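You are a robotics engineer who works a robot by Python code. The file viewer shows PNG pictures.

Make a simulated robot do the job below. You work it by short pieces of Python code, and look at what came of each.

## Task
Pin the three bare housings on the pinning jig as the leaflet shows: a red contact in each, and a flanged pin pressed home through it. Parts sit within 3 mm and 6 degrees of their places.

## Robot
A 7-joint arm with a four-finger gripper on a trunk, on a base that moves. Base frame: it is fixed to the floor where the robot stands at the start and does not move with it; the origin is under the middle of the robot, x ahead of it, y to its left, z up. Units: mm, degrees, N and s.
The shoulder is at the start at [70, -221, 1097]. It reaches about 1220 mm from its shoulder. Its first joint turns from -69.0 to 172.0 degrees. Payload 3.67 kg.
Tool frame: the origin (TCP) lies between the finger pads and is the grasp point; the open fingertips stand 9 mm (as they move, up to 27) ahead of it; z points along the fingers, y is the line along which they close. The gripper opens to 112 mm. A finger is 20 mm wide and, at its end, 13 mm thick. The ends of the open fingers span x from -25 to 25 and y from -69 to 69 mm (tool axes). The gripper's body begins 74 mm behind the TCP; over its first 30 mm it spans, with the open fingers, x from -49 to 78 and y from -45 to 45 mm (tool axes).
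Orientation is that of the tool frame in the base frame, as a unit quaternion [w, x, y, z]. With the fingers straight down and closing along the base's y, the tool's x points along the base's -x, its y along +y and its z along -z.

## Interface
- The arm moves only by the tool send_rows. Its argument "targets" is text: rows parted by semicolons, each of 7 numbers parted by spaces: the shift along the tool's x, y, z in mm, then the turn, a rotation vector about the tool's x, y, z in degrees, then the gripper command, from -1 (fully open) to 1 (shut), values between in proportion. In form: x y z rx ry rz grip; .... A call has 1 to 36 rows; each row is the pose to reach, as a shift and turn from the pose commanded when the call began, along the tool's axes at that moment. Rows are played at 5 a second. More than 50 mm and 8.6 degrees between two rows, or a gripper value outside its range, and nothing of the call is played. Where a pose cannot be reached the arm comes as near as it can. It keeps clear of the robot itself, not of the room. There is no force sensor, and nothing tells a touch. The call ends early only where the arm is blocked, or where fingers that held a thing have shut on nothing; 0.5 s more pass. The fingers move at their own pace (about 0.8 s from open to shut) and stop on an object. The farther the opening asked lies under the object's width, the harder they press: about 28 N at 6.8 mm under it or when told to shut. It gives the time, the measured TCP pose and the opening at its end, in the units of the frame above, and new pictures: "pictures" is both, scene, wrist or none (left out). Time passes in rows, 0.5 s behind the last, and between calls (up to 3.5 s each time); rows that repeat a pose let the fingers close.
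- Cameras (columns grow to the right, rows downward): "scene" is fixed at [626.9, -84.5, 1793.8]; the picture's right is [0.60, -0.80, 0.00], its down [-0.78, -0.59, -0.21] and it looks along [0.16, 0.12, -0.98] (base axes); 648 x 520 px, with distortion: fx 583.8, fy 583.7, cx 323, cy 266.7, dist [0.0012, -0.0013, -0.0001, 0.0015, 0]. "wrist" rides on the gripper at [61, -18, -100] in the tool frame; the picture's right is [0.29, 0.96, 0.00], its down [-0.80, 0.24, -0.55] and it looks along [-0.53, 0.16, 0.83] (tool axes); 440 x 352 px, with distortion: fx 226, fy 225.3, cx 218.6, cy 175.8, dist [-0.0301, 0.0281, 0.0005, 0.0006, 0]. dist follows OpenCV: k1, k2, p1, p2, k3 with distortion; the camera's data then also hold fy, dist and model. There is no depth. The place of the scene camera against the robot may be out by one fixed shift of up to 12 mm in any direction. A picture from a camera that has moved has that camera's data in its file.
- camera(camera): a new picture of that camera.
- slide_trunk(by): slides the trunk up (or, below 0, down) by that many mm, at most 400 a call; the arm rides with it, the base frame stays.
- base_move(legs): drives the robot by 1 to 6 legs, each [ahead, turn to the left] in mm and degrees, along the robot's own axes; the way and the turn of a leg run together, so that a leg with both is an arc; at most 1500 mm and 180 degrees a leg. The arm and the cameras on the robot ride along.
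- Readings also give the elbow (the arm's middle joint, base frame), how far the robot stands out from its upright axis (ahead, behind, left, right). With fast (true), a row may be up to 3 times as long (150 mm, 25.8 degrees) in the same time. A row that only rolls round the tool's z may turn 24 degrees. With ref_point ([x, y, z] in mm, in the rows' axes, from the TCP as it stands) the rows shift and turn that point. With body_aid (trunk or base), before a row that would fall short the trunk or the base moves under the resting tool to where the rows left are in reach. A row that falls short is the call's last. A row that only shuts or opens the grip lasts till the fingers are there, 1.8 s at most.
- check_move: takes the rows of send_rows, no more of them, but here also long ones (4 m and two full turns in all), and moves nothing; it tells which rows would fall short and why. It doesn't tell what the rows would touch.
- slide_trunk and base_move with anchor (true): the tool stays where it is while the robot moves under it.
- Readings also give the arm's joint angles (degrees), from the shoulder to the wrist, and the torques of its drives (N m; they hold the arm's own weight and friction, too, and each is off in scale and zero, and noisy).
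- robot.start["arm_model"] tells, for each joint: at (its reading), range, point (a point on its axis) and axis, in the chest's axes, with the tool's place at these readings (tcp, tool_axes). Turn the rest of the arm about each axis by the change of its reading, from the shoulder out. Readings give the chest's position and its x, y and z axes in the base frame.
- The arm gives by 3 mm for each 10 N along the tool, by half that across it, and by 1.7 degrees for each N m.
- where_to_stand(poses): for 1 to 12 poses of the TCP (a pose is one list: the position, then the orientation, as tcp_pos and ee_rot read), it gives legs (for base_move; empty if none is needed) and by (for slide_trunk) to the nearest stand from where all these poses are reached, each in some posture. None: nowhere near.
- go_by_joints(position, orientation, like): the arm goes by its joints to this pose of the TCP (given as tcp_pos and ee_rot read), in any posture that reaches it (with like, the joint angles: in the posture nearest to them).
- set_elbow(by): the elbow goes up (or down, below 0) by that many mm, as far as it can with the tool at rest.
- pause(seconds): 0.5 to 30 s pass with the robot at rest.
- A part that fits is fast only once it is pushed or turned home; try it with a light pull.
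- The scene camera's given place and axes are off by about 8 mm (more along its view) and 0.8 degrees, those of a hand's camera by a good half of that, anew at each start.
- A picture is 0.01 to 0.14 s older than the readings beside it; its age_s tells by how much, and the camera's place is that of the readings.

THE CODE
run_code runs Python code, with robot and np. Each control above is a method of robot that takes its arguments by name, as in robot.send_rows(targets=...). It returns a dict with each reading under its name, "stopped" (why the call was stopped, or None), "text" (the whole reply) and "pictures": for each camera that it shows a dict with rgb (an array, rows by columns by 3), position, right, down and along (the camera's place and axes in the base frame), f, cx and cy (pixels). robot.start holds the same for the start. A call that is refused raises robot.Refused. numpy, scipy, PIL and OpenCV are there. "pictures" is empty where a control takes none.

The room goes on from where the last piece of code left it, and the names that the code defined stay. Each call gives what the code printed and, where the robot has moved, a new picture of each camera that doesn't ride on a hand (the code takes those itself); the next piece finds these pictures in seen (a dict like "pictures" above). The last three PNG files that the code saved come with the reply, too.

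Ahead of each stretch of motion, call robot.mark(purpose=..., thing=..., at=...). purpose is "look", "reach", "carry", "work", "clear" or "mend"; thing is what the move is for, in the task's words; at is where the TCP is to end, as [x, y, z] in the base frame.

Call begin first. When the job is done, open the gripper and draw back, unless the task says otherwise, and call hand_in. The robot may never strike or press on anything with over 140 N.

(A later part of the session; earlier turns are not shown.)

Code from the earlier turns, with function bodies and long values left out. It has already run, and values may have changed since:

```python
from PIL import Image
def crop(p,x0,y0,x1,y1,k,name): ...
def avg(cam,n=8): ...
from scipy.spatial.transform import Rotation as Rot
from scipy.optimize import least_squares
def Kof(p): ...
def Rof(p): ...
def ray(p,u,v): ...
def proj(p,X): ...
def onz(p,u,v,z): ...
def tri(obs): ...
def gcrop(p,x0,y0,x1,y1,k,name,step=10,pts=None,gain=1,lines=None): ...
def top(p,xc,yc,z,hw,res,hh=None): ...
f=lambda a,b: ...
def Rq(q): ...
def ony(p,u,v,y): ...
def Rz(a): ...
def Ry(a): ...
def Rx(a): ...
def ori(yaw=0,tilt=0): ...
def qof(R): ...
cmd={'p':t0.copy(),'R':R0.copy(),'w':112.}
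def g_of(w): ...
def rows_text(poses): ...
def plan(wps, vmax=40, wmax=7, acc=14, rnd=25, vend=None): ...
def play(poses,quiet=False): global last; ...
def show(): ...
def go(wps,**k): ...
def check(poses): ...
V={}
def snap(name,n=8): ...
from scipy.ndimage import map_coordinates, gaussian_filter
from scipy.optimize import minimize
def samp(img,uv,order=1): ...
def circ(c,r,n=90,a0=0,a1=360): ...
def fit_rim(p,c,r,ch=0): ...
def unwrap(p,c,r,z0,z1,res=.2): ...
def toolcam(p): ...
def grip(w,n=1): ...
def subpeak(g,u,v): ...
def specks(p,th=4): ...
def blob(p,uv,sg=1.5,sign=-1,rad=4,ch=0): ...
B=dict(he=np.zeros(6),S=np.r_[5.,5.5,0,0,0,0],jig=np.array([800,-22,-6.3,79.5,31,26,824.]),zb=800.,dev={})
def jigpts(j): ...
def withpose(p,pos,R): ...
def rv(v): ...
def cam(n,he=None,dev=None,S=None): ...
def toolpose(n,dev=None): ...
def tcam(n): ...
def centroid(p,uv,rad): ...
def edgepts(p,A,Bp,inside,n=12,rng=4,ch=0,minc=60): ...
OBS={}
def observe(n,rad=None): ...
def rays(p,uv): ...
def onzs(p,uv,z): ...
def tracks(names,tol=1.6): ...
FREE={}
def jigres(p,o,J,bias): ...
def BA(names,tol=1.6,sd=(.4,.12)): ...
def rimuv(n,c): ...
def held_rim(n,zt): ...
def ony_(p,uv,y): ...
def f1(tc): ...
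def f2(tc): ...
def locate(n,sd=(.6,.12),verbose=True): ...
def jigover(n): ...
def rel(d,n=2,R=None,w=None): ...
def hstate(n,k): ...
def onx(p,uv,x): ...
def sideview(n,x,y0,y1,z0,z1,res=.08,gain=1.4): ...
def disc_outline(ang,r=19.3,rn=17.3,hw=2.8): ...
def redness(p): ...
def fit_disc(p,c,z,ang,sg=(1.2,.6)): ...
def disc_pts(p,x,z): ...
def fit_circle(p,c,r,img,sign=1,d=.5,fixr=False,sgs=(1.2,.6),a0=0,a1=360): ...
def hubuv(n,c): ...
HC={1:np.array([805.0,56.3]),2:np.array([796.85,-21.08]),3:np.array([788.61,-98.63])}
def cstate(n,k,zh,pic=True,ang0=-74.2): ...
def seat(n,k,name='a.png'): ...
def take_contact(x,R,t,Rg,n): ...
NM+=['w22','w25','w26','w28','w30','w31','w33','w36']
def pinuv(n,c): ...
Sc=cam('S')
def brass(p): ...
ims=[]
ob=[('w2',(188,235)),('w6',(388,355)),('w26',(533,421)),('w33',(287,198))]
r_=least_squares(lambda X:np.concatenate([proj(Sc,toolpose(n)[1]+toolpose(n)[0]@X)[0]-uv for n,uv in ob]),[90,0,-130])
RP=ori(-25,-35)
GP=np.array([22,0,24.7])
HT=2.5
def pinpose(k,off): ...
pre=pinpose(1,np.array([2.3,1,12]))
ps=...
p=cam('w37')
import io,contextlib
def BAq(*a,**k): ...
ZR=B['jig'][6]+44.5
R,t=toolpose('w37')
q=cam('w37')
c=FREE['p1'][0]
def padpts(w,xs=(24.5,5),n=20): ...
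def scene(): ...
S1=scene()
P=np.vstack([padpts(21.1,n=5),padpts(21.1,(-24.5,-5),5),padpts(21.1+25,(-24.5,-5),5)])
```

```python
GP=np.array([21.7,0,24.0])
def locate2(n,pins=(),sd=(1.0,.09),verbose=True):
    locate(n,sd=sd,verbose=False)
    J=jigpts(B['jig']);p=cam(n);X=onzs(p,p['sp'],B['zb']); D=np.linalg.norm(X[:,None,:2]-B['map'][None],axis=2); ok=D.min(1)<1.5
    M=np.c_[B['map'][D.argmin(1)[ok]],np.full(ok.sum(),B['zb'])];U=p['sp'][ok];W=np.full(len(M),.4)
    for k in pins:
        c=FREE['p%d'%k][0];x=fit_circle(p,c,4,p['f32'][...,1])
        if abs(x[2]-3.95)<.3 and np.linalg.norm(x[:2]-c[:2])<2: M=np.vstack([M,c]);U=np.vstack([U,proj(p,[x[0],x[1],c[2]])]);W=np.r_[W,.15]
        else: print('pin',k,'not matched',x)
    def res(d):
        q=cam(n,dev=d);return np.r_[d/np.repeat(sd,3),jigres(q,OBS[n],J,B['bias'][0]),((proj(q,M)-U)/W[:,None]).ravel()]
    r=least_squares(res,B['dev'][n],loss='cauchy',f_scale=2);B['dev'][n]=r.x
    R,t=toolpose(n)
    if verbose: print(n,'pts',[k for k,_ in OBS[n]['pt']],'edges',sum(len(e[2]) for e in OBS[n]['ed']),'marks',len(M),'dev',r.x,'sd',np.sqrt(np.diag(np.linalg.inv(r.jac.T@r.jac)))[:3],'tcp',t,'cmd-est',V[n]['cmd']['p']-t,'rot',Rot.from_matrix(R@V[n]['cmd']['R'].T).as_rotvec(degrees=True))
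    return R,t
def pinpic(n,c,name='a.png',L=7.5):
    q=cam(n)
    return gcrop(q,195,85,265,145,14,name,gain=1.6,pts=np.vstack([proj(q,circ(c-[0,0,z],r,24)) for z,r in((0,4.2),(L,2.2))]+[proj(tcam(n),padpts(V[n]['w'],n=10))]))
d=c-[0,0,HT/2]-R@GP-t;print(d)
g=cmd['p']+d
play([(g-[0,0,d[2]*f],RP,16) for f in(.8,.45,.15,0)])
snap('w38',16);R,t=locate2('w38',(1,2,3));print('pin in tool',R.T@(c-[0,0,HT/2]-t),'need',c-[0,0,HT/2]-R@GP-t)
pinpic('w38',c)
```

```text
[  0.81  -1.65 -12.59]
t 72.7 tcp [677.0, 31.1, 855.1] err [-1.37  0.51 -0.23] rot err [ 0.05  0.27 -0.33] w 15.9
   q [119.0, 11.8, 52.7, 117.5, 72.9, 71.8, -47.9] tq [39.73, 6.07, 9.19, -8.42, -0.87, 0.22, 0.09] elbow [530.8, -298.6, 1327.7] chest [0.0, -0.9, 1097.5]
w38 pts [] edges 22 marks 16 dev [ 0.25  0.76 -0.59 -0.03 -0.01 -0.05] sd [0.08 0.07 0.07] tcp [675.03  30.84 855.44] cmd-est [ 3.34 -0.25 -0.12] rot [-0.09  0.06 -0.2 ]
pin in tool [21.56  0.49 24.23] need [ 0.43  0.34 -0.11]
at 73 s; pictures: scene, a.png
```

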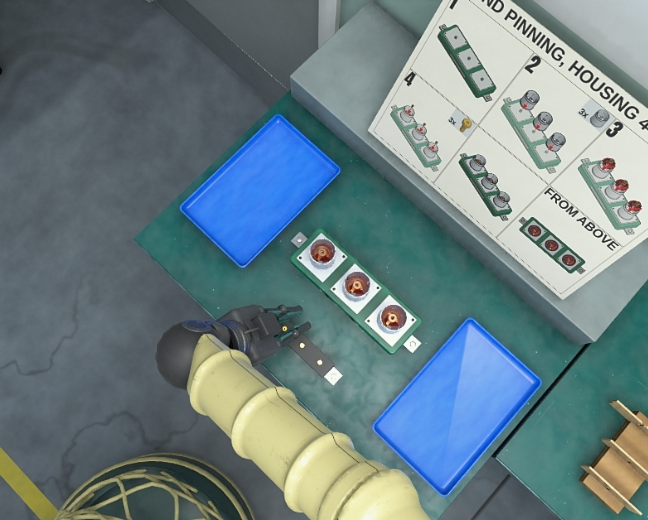

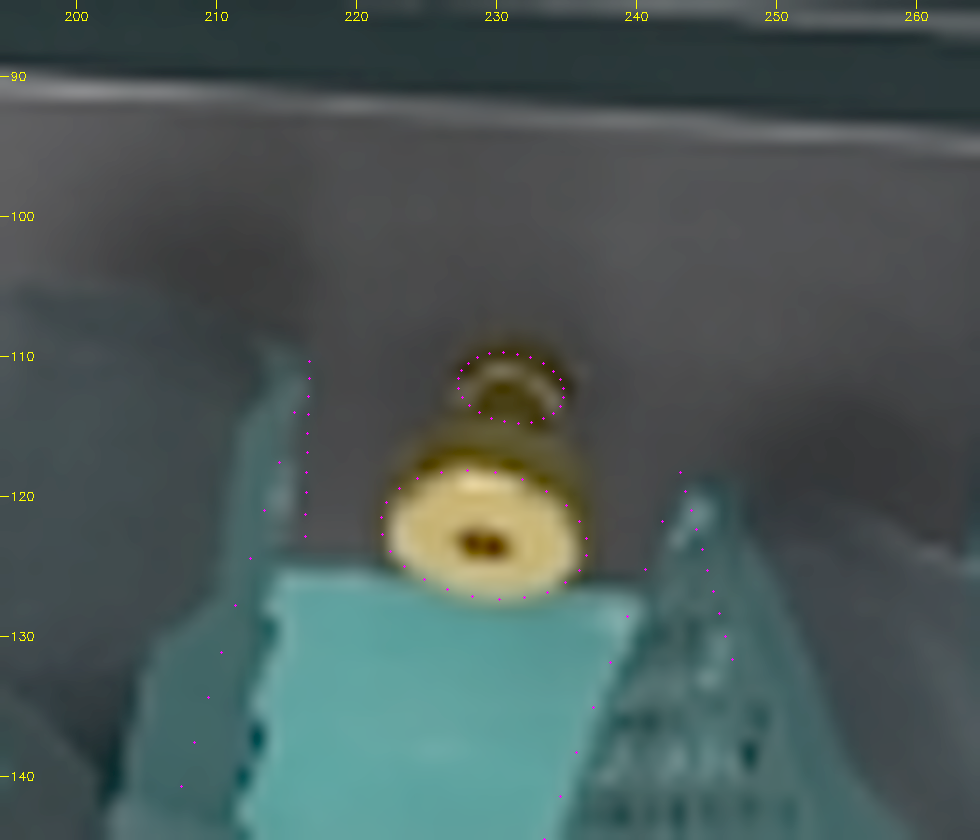

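```python
g=cmd['p']+[.15,.3,0]
play([(g,RP,16),(g,RP,0)])
snap('w39',16);R,t=locate2('w39',(2,3));print('pin in tool',R.T@(c-[0,0,HT/2]-t))
q=cam('w39');print(fit_circle(q,c,4,q['f32'][...,1]),c)
pinpic('w39',c)
```

```text
t 73.4 tcp [677.7, 31.6, 854.8] err [-0.82  0.71 -0.53] rot err [ 0.05  0.27 -0.33] w 7.9
   q [118.9, 11.7, 52.7, 117.3, 73.0, 71.7, -48.0] tq [40.3, 6.27, 9.23, -8.95, -0.7, 0.54, -0.15] elbow [528.1, -297.2, 1325.0] chest [0.1, -0.9, 1097.5]
w39 pts ['sf1', 'sf3'] edges 23 marks 14 dev [ 0.72  0.75 -0.96 -0.07  0.02  0.08] sd [0.08 0.08 0.07] tcp [676.24  31.44 855.24] cmd-est [ 2.28 -0.55  0.08] rot [-0.06  0.08 -0.21]
pin in tool [22.12 -0.58 23.6 ]
[671.94  32.86   4.44] [671.8   32.83 824.48]
at 73 s; pictures: scene, a.png
```

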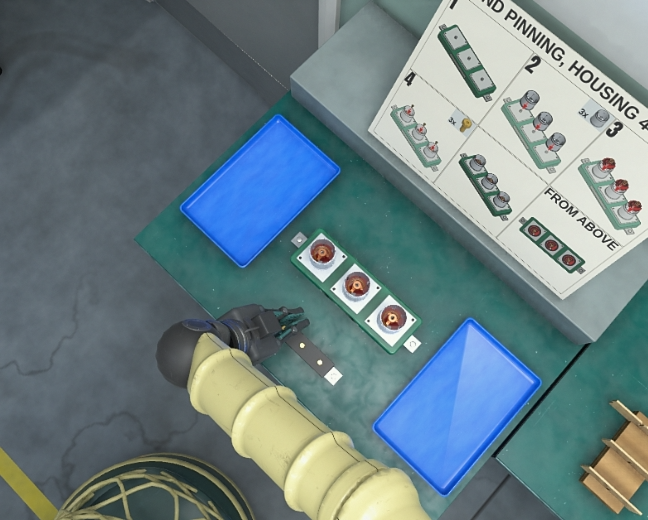

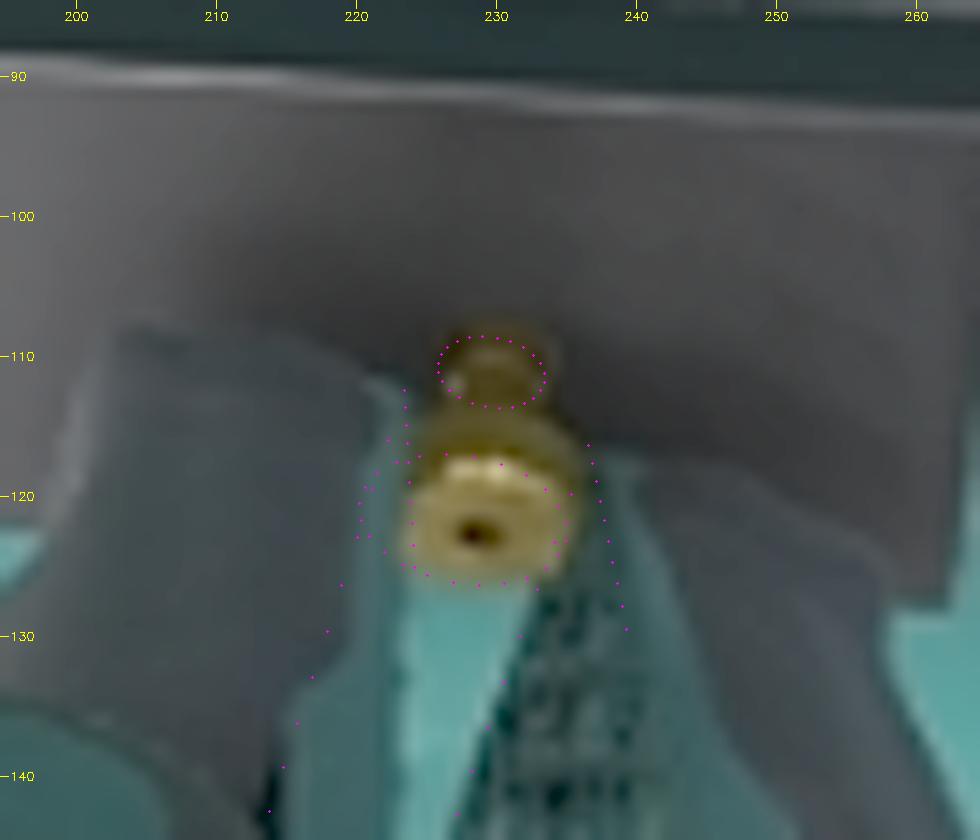

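```python
for k,n in((1,'w36'),(2,'w30'),(3,'w28')):
    HC[k]=fit_rim(cam(n),[*HC[k],ZR],20.7)[:2]
print(HC,ZR)
hp=np.array([22.1,0,23.6])
tgt=np.array([*HC[1],ZR+13])-RP@hp+[2.3,0,0]
robot.mark(purpose='carry',thing='first flanged pin',at=list(tgt-[0,0,18]))
def pincarry(g,tgt):
    first=[(g+[0,0,d],RP,0) for d in(2,7)]
    keep=dict(cmd);cmd['p']=first[-1][0]
    ps=plan([(g+[0,0,45],RP,0),(g*.55+tgt*.45+[0,0,45],RP,0),(tgt+[0,0,12],RP,0),(tgt,RP,0)],rnd=22,vend=7)
    cmd.update(keep);return first+ps
ps=pincarry(g,tgt);print(np.array([p_[0]+RP@[24.5,0,27] for p_ in ps]).round(0).tolist())
play(ps)
snap('w40',30);R,t=locate2('w40');q=cam('w40')
gcrop(q,0,0,440,352,3,'b.png',20,pts=jigover('w40'))
gcrop(q,185,60,275,145,12,'a.png',gain=1.3)
```

```text
{1: array([805.61,  56.67]), 2: array([796.05, -20.44]), 3: array([787.81, -97.79])} 870.9581089907822
[[674.0, 33.0, 821.0], [674.0, 33.0, 826.0], [674.0, 33.0, 834.0], [676.0, 33.0, 854.0], [698.0, 37.0, 875.0], [733.0, 43.0, 889.0], [763.0, 49.0, 892.0], [788.0, 53.0, 892.0], [805.0, 56.0, 891.0], [808.0, 57.0, 884.0], [808.0, 57.0, 880.0]]
t 75.9 tcp [809.5, 52.7, 916.9] err [-2.55 -2.04  0.93] rot err [ 0.16  0.25 -0.29] w 7.9
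   q [118.4, 10.4, 55.0, 98.8, 80.1, 69.6, -66.2] tq [45.2, 8.63, 12.81, -11.31, -1.05, -0.2, 0.19] elbow [535.6, -283.9, 1320.4] chest [0.5, 1.0, 1096.8]
w40 pts [] edges 57 marks 6 dev [-0.77 -0.64 -1.34 -0.01  0.03 -0.09] sd [0.3  0.13 0.17] tcp [808.75  53.93 916.01] cmd-est [ 3.29  0.81 -0.04] rot [-0.05  0.09 -0.2 ]
at 76 s; pictures: scene, b.png, a.png
```

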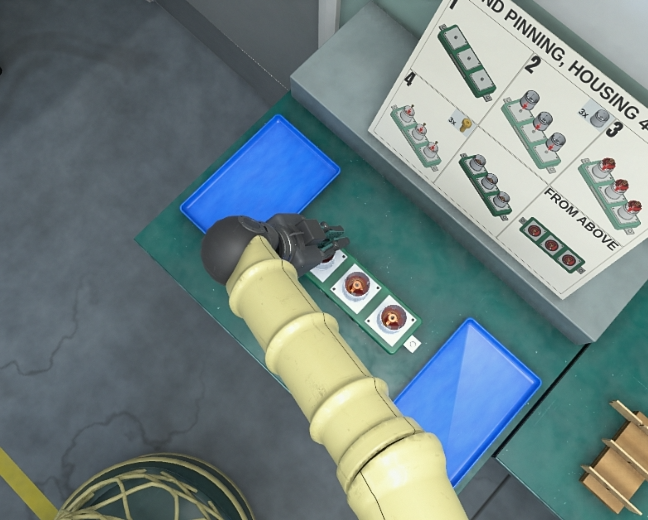

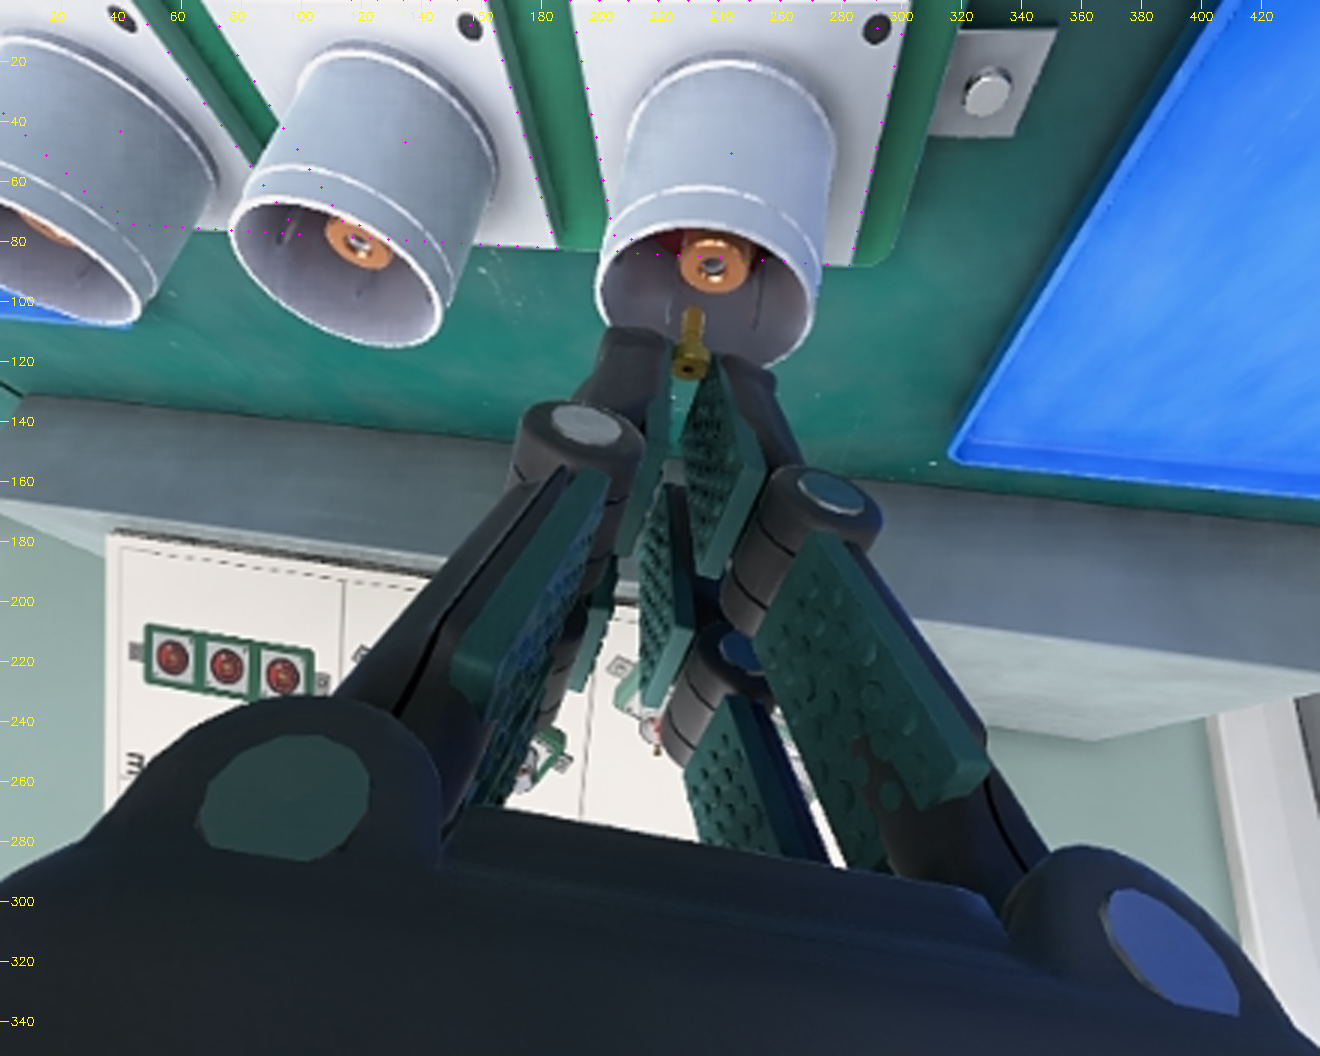

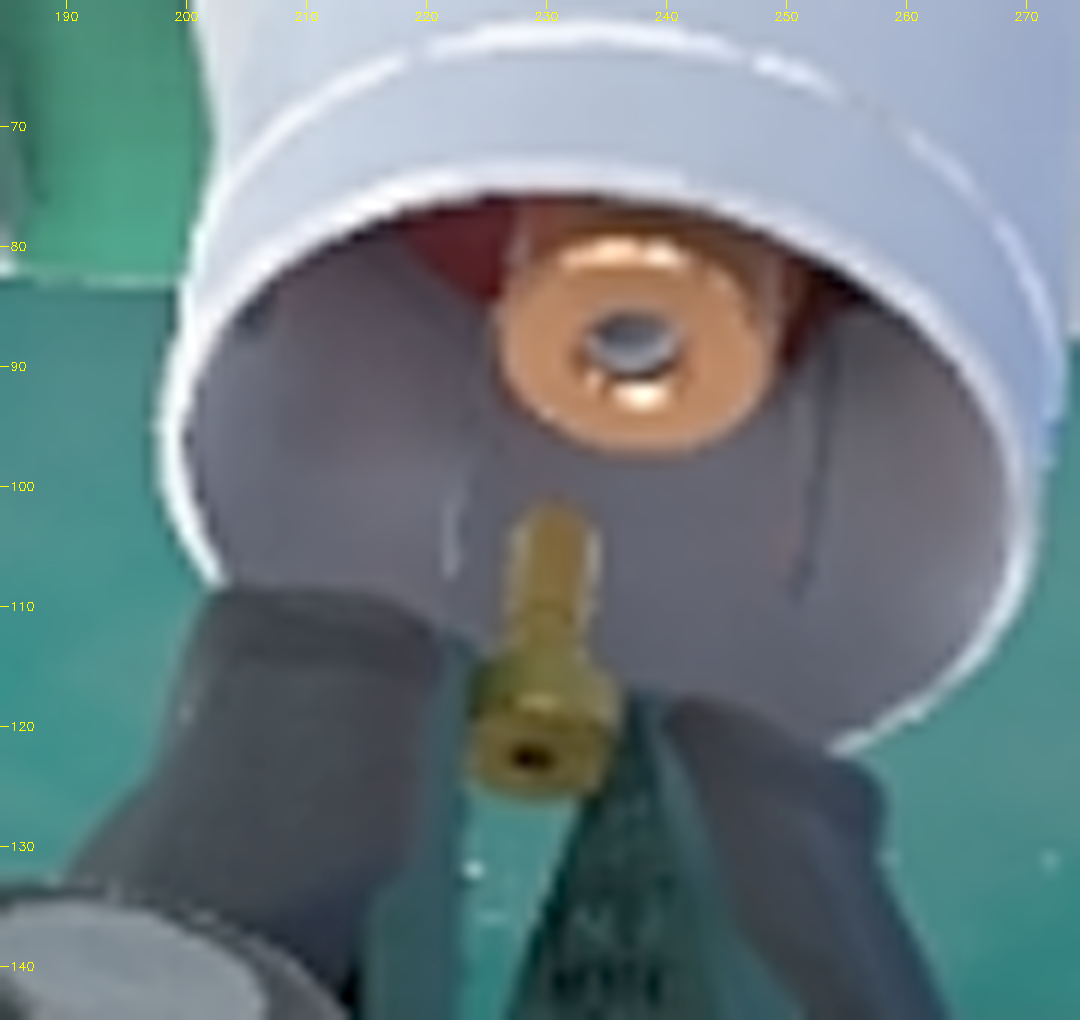

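```python
def orange(p):
    f=p['f32'];return np.clip(f[...,0]*.5+f[...,1]-f[...,2],0,140)
print('rim',fit_rim(q,[*HC[1],ZR],20.7),fit_rim(q,[*HC[2],ZR],20.7),HC)
print('hub',onz(q,237.6,88.2,ZR-10.6),onz(q,119.5,80.5,ZR-10.6))
head=t+R@hp+[0,0,HT/2];print('head top',head)
pts=[proj(q,circ(head-[0,0,z],r,24)) for z,r in((0,4.2),(13,2.))]+[proj(q,circ([*HC[1],ZR-10.6],r,30)) for r in(7,2.6)]+[proj(q,circ([*HC[1],ZR],20.7,60))]
gcrop(q,185,60,275,145,12,'a.png',gain=1.3,pts=np.vstack(pts))
gcrop(q,35,198,118,240,14,'b.png')
pts=[proj(q,circ([*HC[k],z],r,60)) for k in(1,2,3) for z,r in((ZR,20.7),(ZR-44.5,22.2))]
gcrop(q,0,0,330,130,4,'c.png',pts=np.vstack(pts+[jigover('w40')]))
```

```text
rim [805.06  56.63  20.76] [795.73 -19.99  20.66] {1: array([805.61,  56.67]), 2: array([796.05, -20.44]), 3: array([787.81, -97.79])}
hub [804.27  57.63 860.36] [795.3  -19.01 860.36]
head top [804.57  55.85 885.25]
at 76 s; pictures: a.png, b.png, c.png
```

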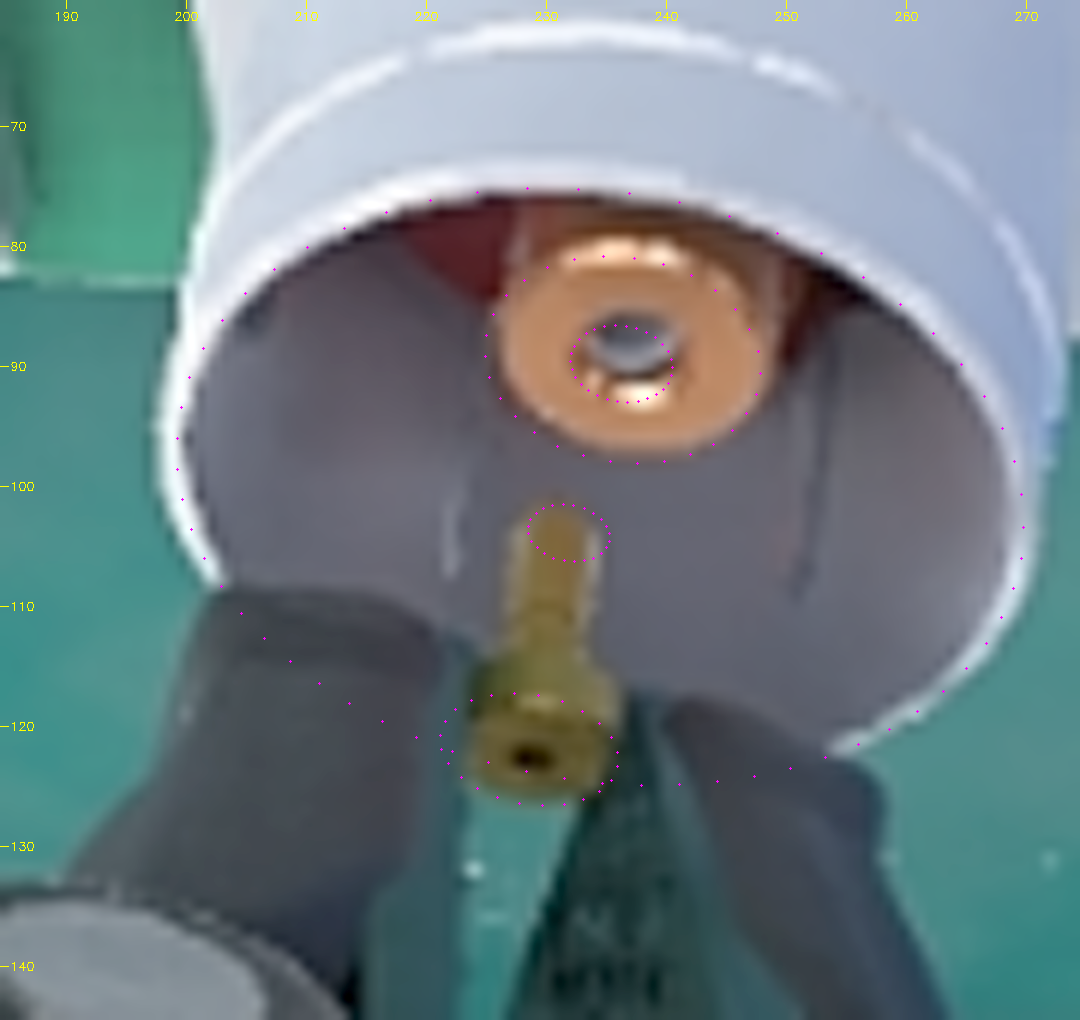

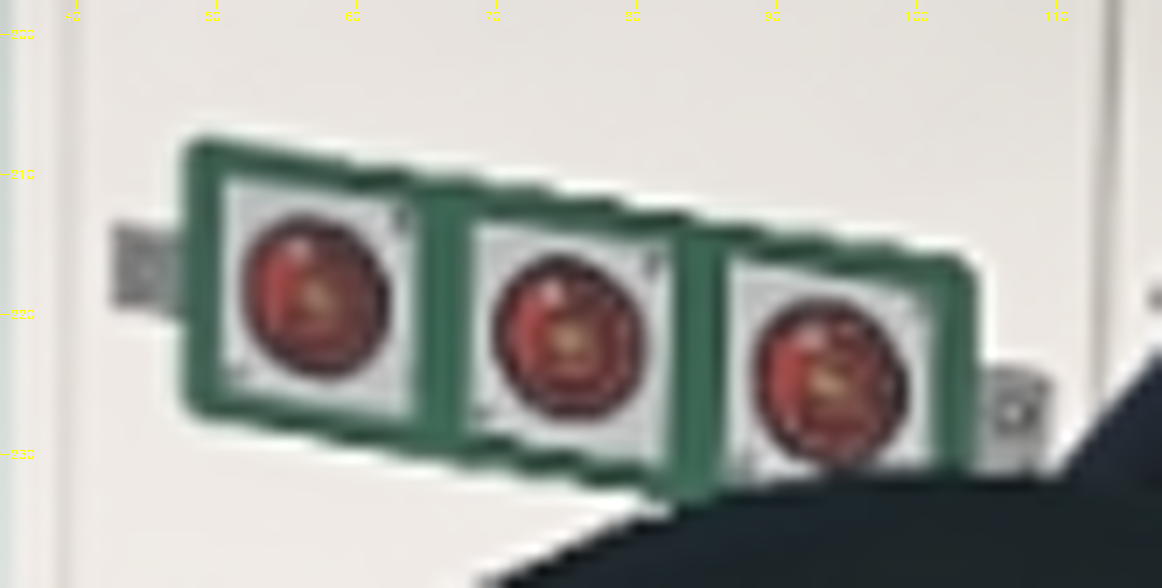

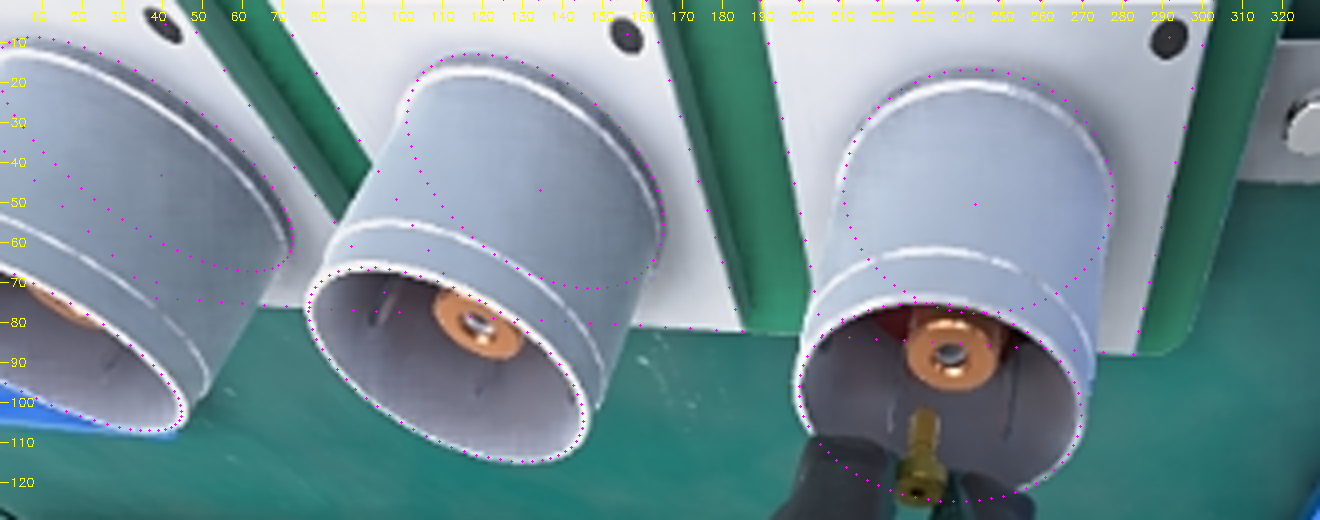

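```python
_centroid=centroid
def centroid(p,uv,rad):
    if not(0<uv[0]<p['rgb'].shape[1] and 0<uv[1]<p['rgb'].shape[0]): return None
    for r in(rad,int(rad*.8),int(rad*.65)):
        if r<4: break
        c=_centroid(p,uv,r)
        if c is not None: return c
    return None
def hubfit(q,c,z=None):
    z=ZR-11 if z is None else z
    az=np.degrees(np.arctan2(*(np.array(c[:2])-q['position'][:2])[::-1]))
    x=fit_circle(q,[c[0],c[1],z],7,orange(q),fixr=True,a0=az-105,a1=az+105);return np.array([x[0],x[1],z])
RV={1:['w36','w40'],2:['w30','w33','w36','w40'],3:['w25','w28','w30','w33','w40']}
HV={1:['w36','w40'],2:['w30','w36','w40'],3:['w25','w28','w30']}
for k in(1,2,3):
    FREE['r%d'%k]=(np.array([*HC[k],ZR]),[rimuv(n,[*HC[k],ZR]) for n in RV[k]])
    ob=[]
    for n in HV[k]:
        X=hubfit(cam(n),HC[k]);print(k,n,X);ob.append((n,proj(cam(n),X)[0]))
    FREE['u%d'%k]=(np.array([*HC[k],ZR-11]),ob)
NM+=['w38','w40']
for n in NM: observe(n)
print(observe('w40'))
BAq(NM,1.3,sd=(.8,.08));J=jigpts(B['jig']);ZR=B['jig'][6]+44.5
R,t=locate2('w39',(2,3));c=FREE['p1'][0];hp=R.T@(c-[0,0,HT/2]-t);print(hp)
R,t=toolpose('w40');q=cam('w40');hp[1]=0
print('head',t+R@hp,'rim',fit_rim(q,FREE['r1'][0],20.7),'hub',hubfit(q,HC[1],FREE['u1'][0][2]))
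```

```text
1 w36 [805.69  57.45 859.96]
1 w40 [804.94  57.35 859.96]
2 w30 [796.38 -20.4  859.96]
2 w36 [796.56 -19.91 859.96]
2 w40 [795.97 -19.92 859.96]
3 w25 [787.56 -97.28 859.96]
3 w28 [787.73 -97.12 859.96]
3 w30 [787.71 -97.04 859.96]
('w40', ['sf1', 'sf2'], [('fr1', 'br1', 12), ('bl1', 'fl1', 12), ('fr2', 'br2', 5), ('br2', 'bl2', 5), ('bl2', 'fl2', 12), ('br3', 'bl3', 3), ('bl3', 'fl3', 8)])
tracks 84 med 0.19443080017505682 out 0.009262988320579944
he [ 1.31 -0.32 -0.32  0.08  0.16 -0.26] [0.27 0.21 0.59 0.03 0.03 0.05]
S [-5.51 12.4  -6.01 -0.36 -0.62  0.19]
jig [796.76 -20.67  -6.05  77.99  30.5   25.97 826.77] [0.28 0.25 0.05 0.08 0.06 0.03 0.6 ] zb 799.0777667538069 bias [-0.38 -0.14]
w40 [-0.79 -0.66 -1.17 -0.    0.01 -0.09] tcp reading-est [ 0.78 -1.21  0.72] cmd-est [ 3.32  0.84 -0.21]
h1a [751.89 221.82 846.04] [0.56 0.4  1.03]
h1b [763.5  249.34 847.1 ] [0.56 0.38 0.93]
h2 [816.24 230.29 846.71] [0.46 0.35 0.71]
h3 [889.89 195.41 846.75] [0.49 0.35 0.73]
c1 [ 669.02 -254.82  824.56] [0.41 0.38 0.88]
p1 [671.73  32.82 824.8 ] [0.31 0.29 0.62]
p2 [667.54  -6.92 824.85] [0.31 0.29 0.62]
p3 [663.33 -46.63 824.87] [0.31 0.3  0.62]
r1 [805.58  56.48 870.65] [0.33 0.29 0.65]
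u1 [805.66  57.16 859.38] [0.33 0.29 0.66]
r2 [796.03 -20.45 870.87] [0.3  0.29 0.63]
u2 [796.47 -20.49 859.64] [0.31 0.3  0.64]
r3 [787.85 -97.93 871.08] [0.31 0.32 0.67]
u3 [787.79 -97.36 859.72] [0.34 0.36 0.8 ]
w39 pts ['sf1', 'sf3'] edges 23 marks 15 dev [ 0.83  0.63 -0.8  -0.05  0.02  0.1 ] sd [0.08 0.08 0.07] tcp [676.35  31.32 855.4 ] cmd-est [ 2.17 -0.43 -0.08] rot [-0.04  0.08 -0.19]
[22.19 -0.56 23.35]
head [804.35  55.92 884.32] rim [805.57  56.49  20.9 ] hub [805.73  57.15 859.38]
at 76 s; pictures: none, as the robot has not moved
```

```python
PL=13.
def yellow(p):
    f=p['f32'];return (f[...,0]+f[...,1])/2-f[...,2]
def shank_off(n,hp):
    # sideways offset (mm) of the shank from the vertical under the head, at some depths, and the apparent length
    R,t=toolpose(n);q=cam(n);top_=t+R@hp+[0,0,HT/2];v=top_-q['position'];lat=np.array([-v[1],v[0],0]);lat/=np.linalg.norm(lat)
    s_=np.arange(-4,4.01,.1);out=[];Y=yellow(q)
    for z in(8,9.5,11,12.5):
        pr=samp(Y,proj(q,top_-[0,0,z]+s_[:,None]*lat));w=np.clip(pr-(pr.min()+.3*np.ptp(pr)),0,.4*np.ptp(pr));out.append((w@s_)/w.sum())
    zz=np.arange(9,18,.1);pr=samp(Y,proj(q,top_+lat*out[-1]-zz[:,None]*[0,0,1.]));end=zz[np.argmin(np.gradient(gaussian_filter(pr,3)))]
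    return np.array(out),end,lat
so,end,lat=shank_off('w40',hp);print(so,end,lat)
tipT=R.T@(R@hp+[0,0,HT/2-PL]+lat*so[-1])
def hole(k): return np.r_[(FREE['r%d'%k][0][:2]+FREE['u%d'%k][0][:2])/2,FREE['u%d'%k][0][2]+.3]
def pstate(n,k,name='a.png'):
    snap(n,20);R,t=locate2(n);q=cam(n);r0=FREE['r%d'%k][0];u0=FREE['u%d'%k][0]
    rr=fit_rim(q,r0,20.7);e=t+R@tipT-hole(k)
    print('tip-hole',e,'rim shift',rr[:2]-r0[:2],rr[2].round(2),'corner-rim',(t+R@[24.5,0,26.6]-r0).round(1))
    pts=[proj(q,circ(t+R@hp+[0,0,HT/2],4.2,24)),proj(q,circ(t+R@tipT,1.9,16)),proj(q,circ(u0,7,30)),proj(q,circ(r0,20.7,60))]
    Image.fromarray(np.hstack([gcrop(q,185,75,275,155,8,None,gain=1.3,pts=np.vstack(pts)),gcrop(q,210,92,250,132,16,None,gain=1.3)])).save(name)
    return e,rr[:2]-r0[:2]
e=t+R@tipT-hole(1);print(e)
p0=cmd['p']+[-e[0]*.85,-e[1]*.85,0];D=e[2]-1.7
play([(p0+[0,0,-D*f],RP,0) for f in(.2,.55,.85,1)])
e,rs=pstate('w41',1)
```

```text
[-0.36 -0.47 -0.57 -0.63] 14.49999999999998 [0.26 0.96 0.  ]
[-1.43 -1.51 12.89]
t 77.1 tcp [814.1, 54.9, 904.4] err [ 0.83 -1.13 -0.38] rot err [ 0.16  0.25 -0.29] w 7.9
   q [117.6, 9.9, 54.5, 98.3, 79.4, 69.1, -65.8] tq [44.94, 9.2, 11.03, -11.27, -1.16, 0.05, 0.08] elbow [540.1, -282.7, 1317.9] chest [0.4, 1.0, 1096.8]
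w41 pts ['sf1', 'sf2'] edges 78 marks 8 dev [-0.71  0.1  -1.54  0.02  0.06 -0.07] sd [0.11 0.09 0.14] tcp [811.51  55.33 904.64] cmd-est [1.75 0.7  0.13] rot [-0.07  0.11 -0.18]
tip-hole [ 1.32 -0.11  1.36] rim shift [ 0.43 -0.04] 20.96 corner-rim [ 1.5  0.9 -1.8]
at 77 s; pictures: scene, a.png
```

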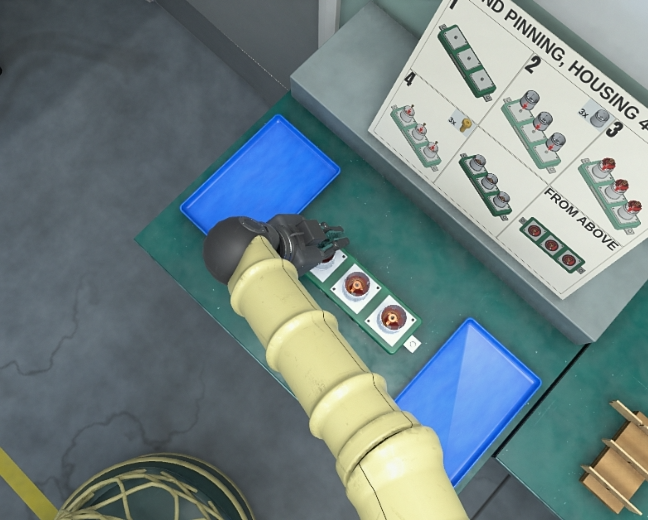

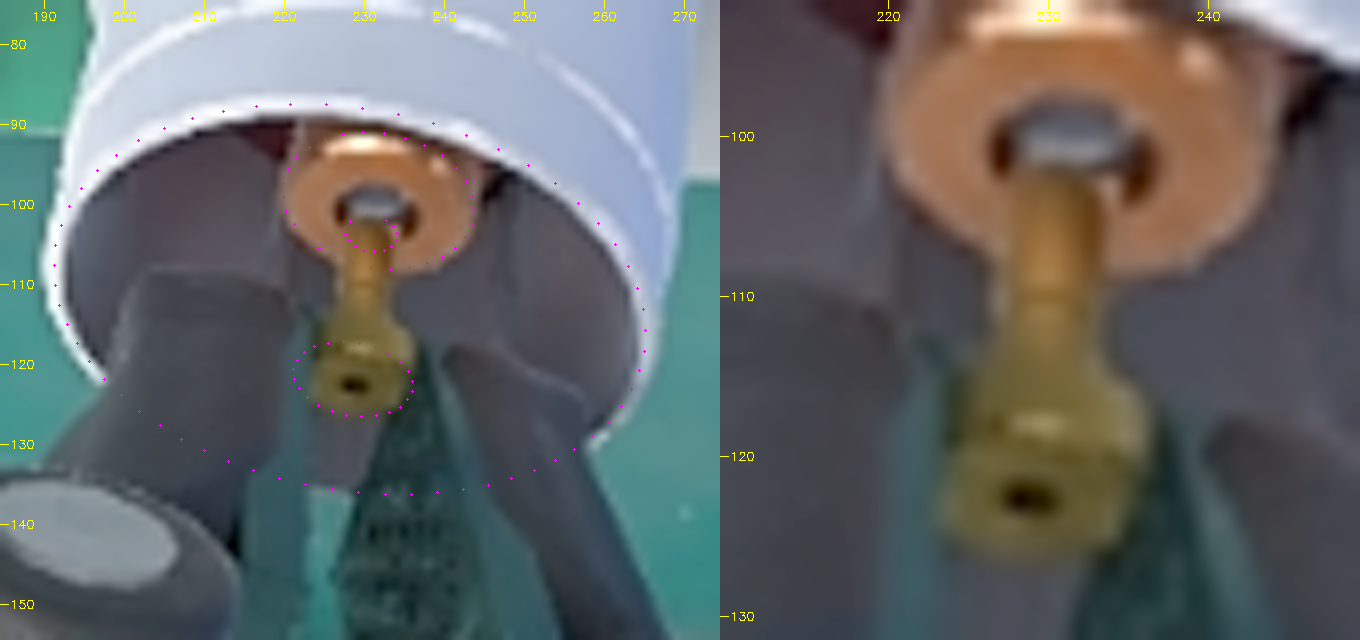

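```python
play(rel([-.9,.15,-.6],2))
e,rs=pstate('w42',1)
```

```text
t 77.8 tcp [811.3, 55.0, 904.4] err [-1.07 -1.18  0.22] rot err [ 0.16  0.25 -0.29] w 7.9
   q [117.6, 10.0, 54.5, 98.5, 79.4, 69.1, -65.6] tq [43.24, 8.64, 9.38, -12.14, -1.18, 0.07, -0.26] elbow [540.1, -282.7, 1317.9] chest [0.4, 1.0, 1096.8]
w42 pts ['sf1', 'sf2'] edges 78 marks 7 dev [-0.83  0.05 -0.5  -0.04  0.04  0.02] sd [0.12 0.09 0.14] tcp [810.49  55.22 904.25] cmd-est [ 1.88  0.96 -0.08] rot [-0.06  0.14 -0.21]
tip-hole [ 0.27 -0.21  0.97] rim shift [ 0.39 -0.07] 20.91 corner-rim [ 0.5  0.8 -2.2]
at 78 s; pictures: scene, a.png
```

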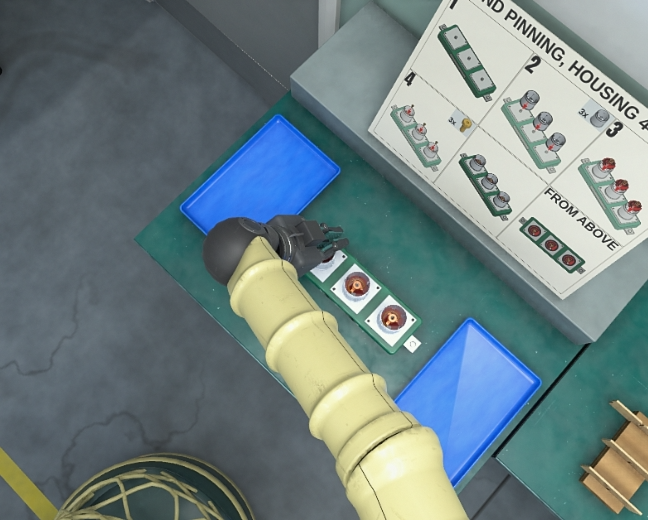

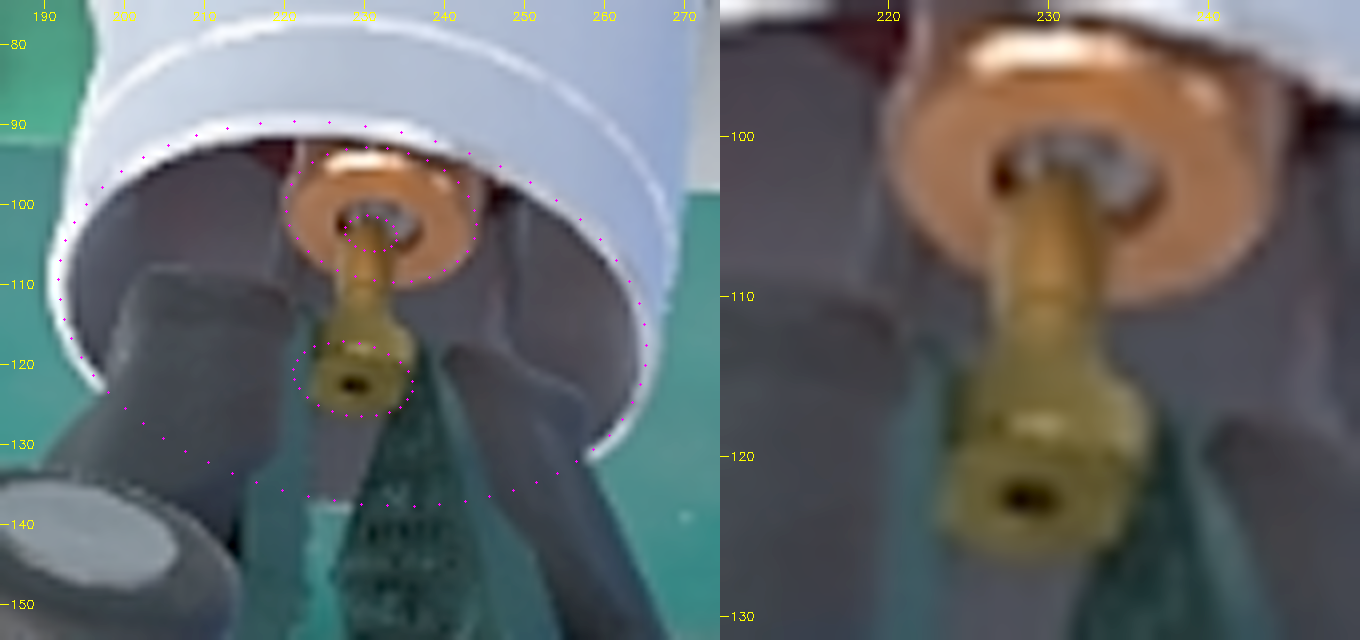

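```python
p0=cmd['p']+[0,.15,0]
play([(p0+[0,0,-d],RP,0) for d in(1,2.5,4,5.5)])
e,rs=pstate('w43',1);print(shank_off('w43',hp))
```

```text
t 78.8 tcp [812.5, 54.7, 900.8] err [ 0.13 -1.63  2.12] rot err [ 0.05  0.27 -0.33] w 7.9
   q [117.4, 9.8, 54.4, 98.5, 79.1, 69.0, -65.3] tq [42.19, 8.15, 8.81, -9.08, -0.37, -0.07, -0.24] elbow [538.3, -279.6, 1315.2] chest [0.1, 1.0, 1096.9]
w43 pts ['sf1', 'sf2'] edges 77 marks 6 dev [-0.12  1.17 -0.75 -0.02  0.07 -0.02] sd [0.12 0.09 0.15] tcp [810.26  55.49 901.  ] cmd-est [ 2.11  0.84 -2.32] rot [-0.04  0.12 -0.22]
tip-hole [ 0.07  0.08 -2.28] rim shift [0.48 0.25] 20.91 corner-rim [ 0.3  1.  -5.5]
(array([-0.4 , -0.66, -0.9 , -0.95]), np.float64(16.99999999999997), array([0.26, 0.96, 0.  ]))
at 79 s; pictures: scene, a.png
```

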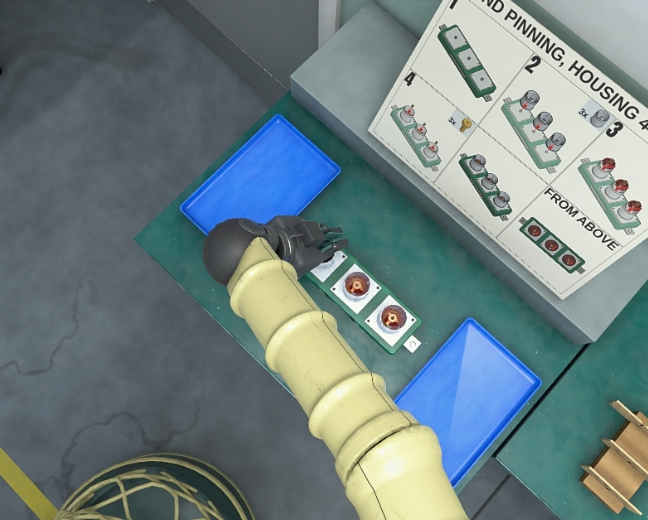

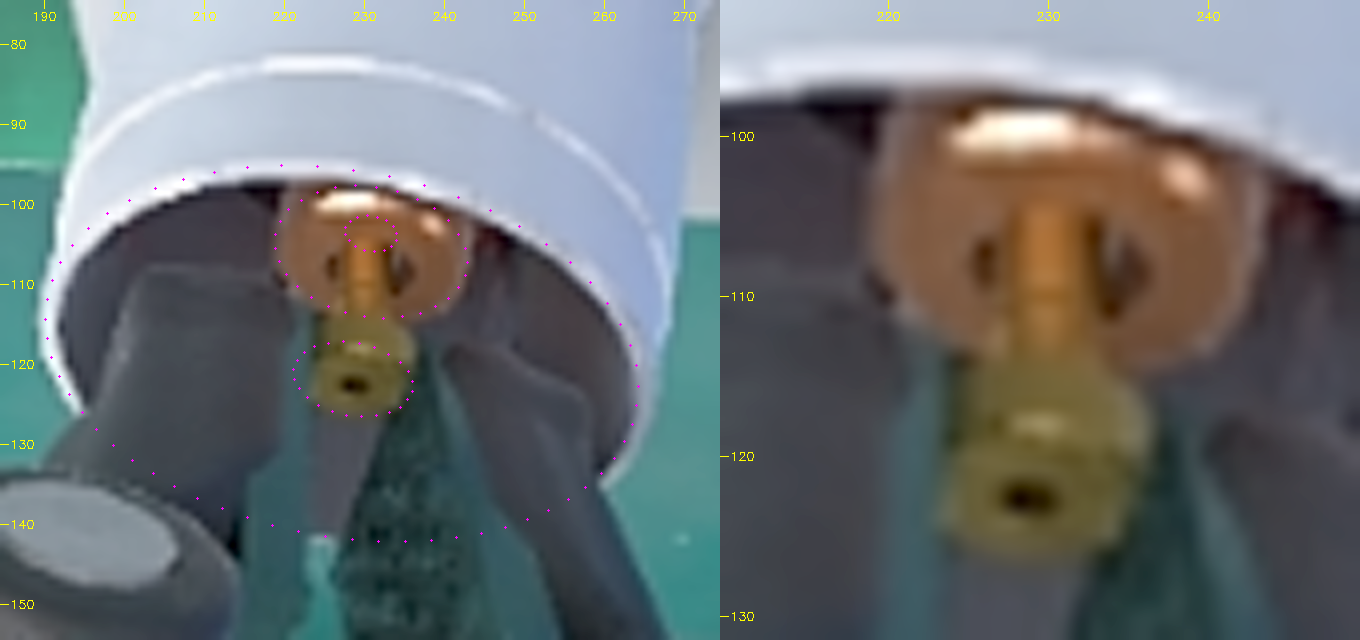

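```python
snap('w43',60);R,t=locate2('w43');q=cam('w43')
Image.fromarray(np.hstack([gcrop(V[n],214,94,246,132,22,None,gain=1.4) for n in('w42','w43')])).save('a.png')
a_=V['w42']['f32'][112:128,224:236].mean(2);b_=V['w43']['f32'][112:128,224:236].mean(2)
for n in('w39','w40','w41','w42','w43'): print(n,blob(V[n],(228.7,122.5),.8,rad=2))
for n in('w40','w41','w42','w43'):
    q=cam(n);g_=q['f32'][...,0];g_=gaussian_filter(g_,.6)-gaussian_filter(g_,2.2)
    def f(x,z,r,a0,a1): return -samp(g_,proj(q,circ([x[0],x[1],z],r,120,a0,a1))).mean()
    o=[]
    for z,r,a0,a1 in((870.65,20.85,60,260),(828.3,21.6,100,230)):
        x=minimize(f,HC[1],args=(z,r,a0,a1),method='Nelder-Mead',options=dict(initial_simplex=np.vstack([HC[1],HC[1]+np.eye(2)*.5]))).x;o.append(x)
    print(n,o,'h2',fit_rim(q,FREE['r2'][0],20.7))
gcrop(q,150,20,310,170,7,'b.png',gain=1.2)
S1=scene();gcrop(S1,290,215,365,285,14,'c.png',gain=1.3,pts=proj(S1,circ(FREE['r1'][0],20.7,40)))
```

```text
w43 pts ['sf1', 'sf2'] edges 77 marks 6 dev [-0.12  1.17 -0.75 -0.02  0.07 -0.02] sd [0.12 0.09 0.15] tcp [810.26  55.49 900.99] cmd-est [ 2.1   0.83 -2.32] rot [-0.04  0.12 -0.22]
w39 [228.75 122.7 ]
w40 [228.89 122.73]
w41 [228.88 122.73]
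w42 [228.86 122.74]
w43 [228.86 122.75]
w40 [array([805.41,  56.55]), array([805.79,  56.41])] h2 [795.96 -20.4   20.76]
w41 [array([805.79,  56.42]), array([806.19,  56.37])] h2 [796.33 -20.36  20.75]
w42 [array([805.89,  56.48]), array([806.25,  56.33])] h2 [796.31 -20.43  20.74]
w43 [array([805.96,  56.78]), array([806.4 ,  56.63])] h2 [796.26 -20.36  20.73]
at 79 s; pictures: a.png, b.png, c.png
```

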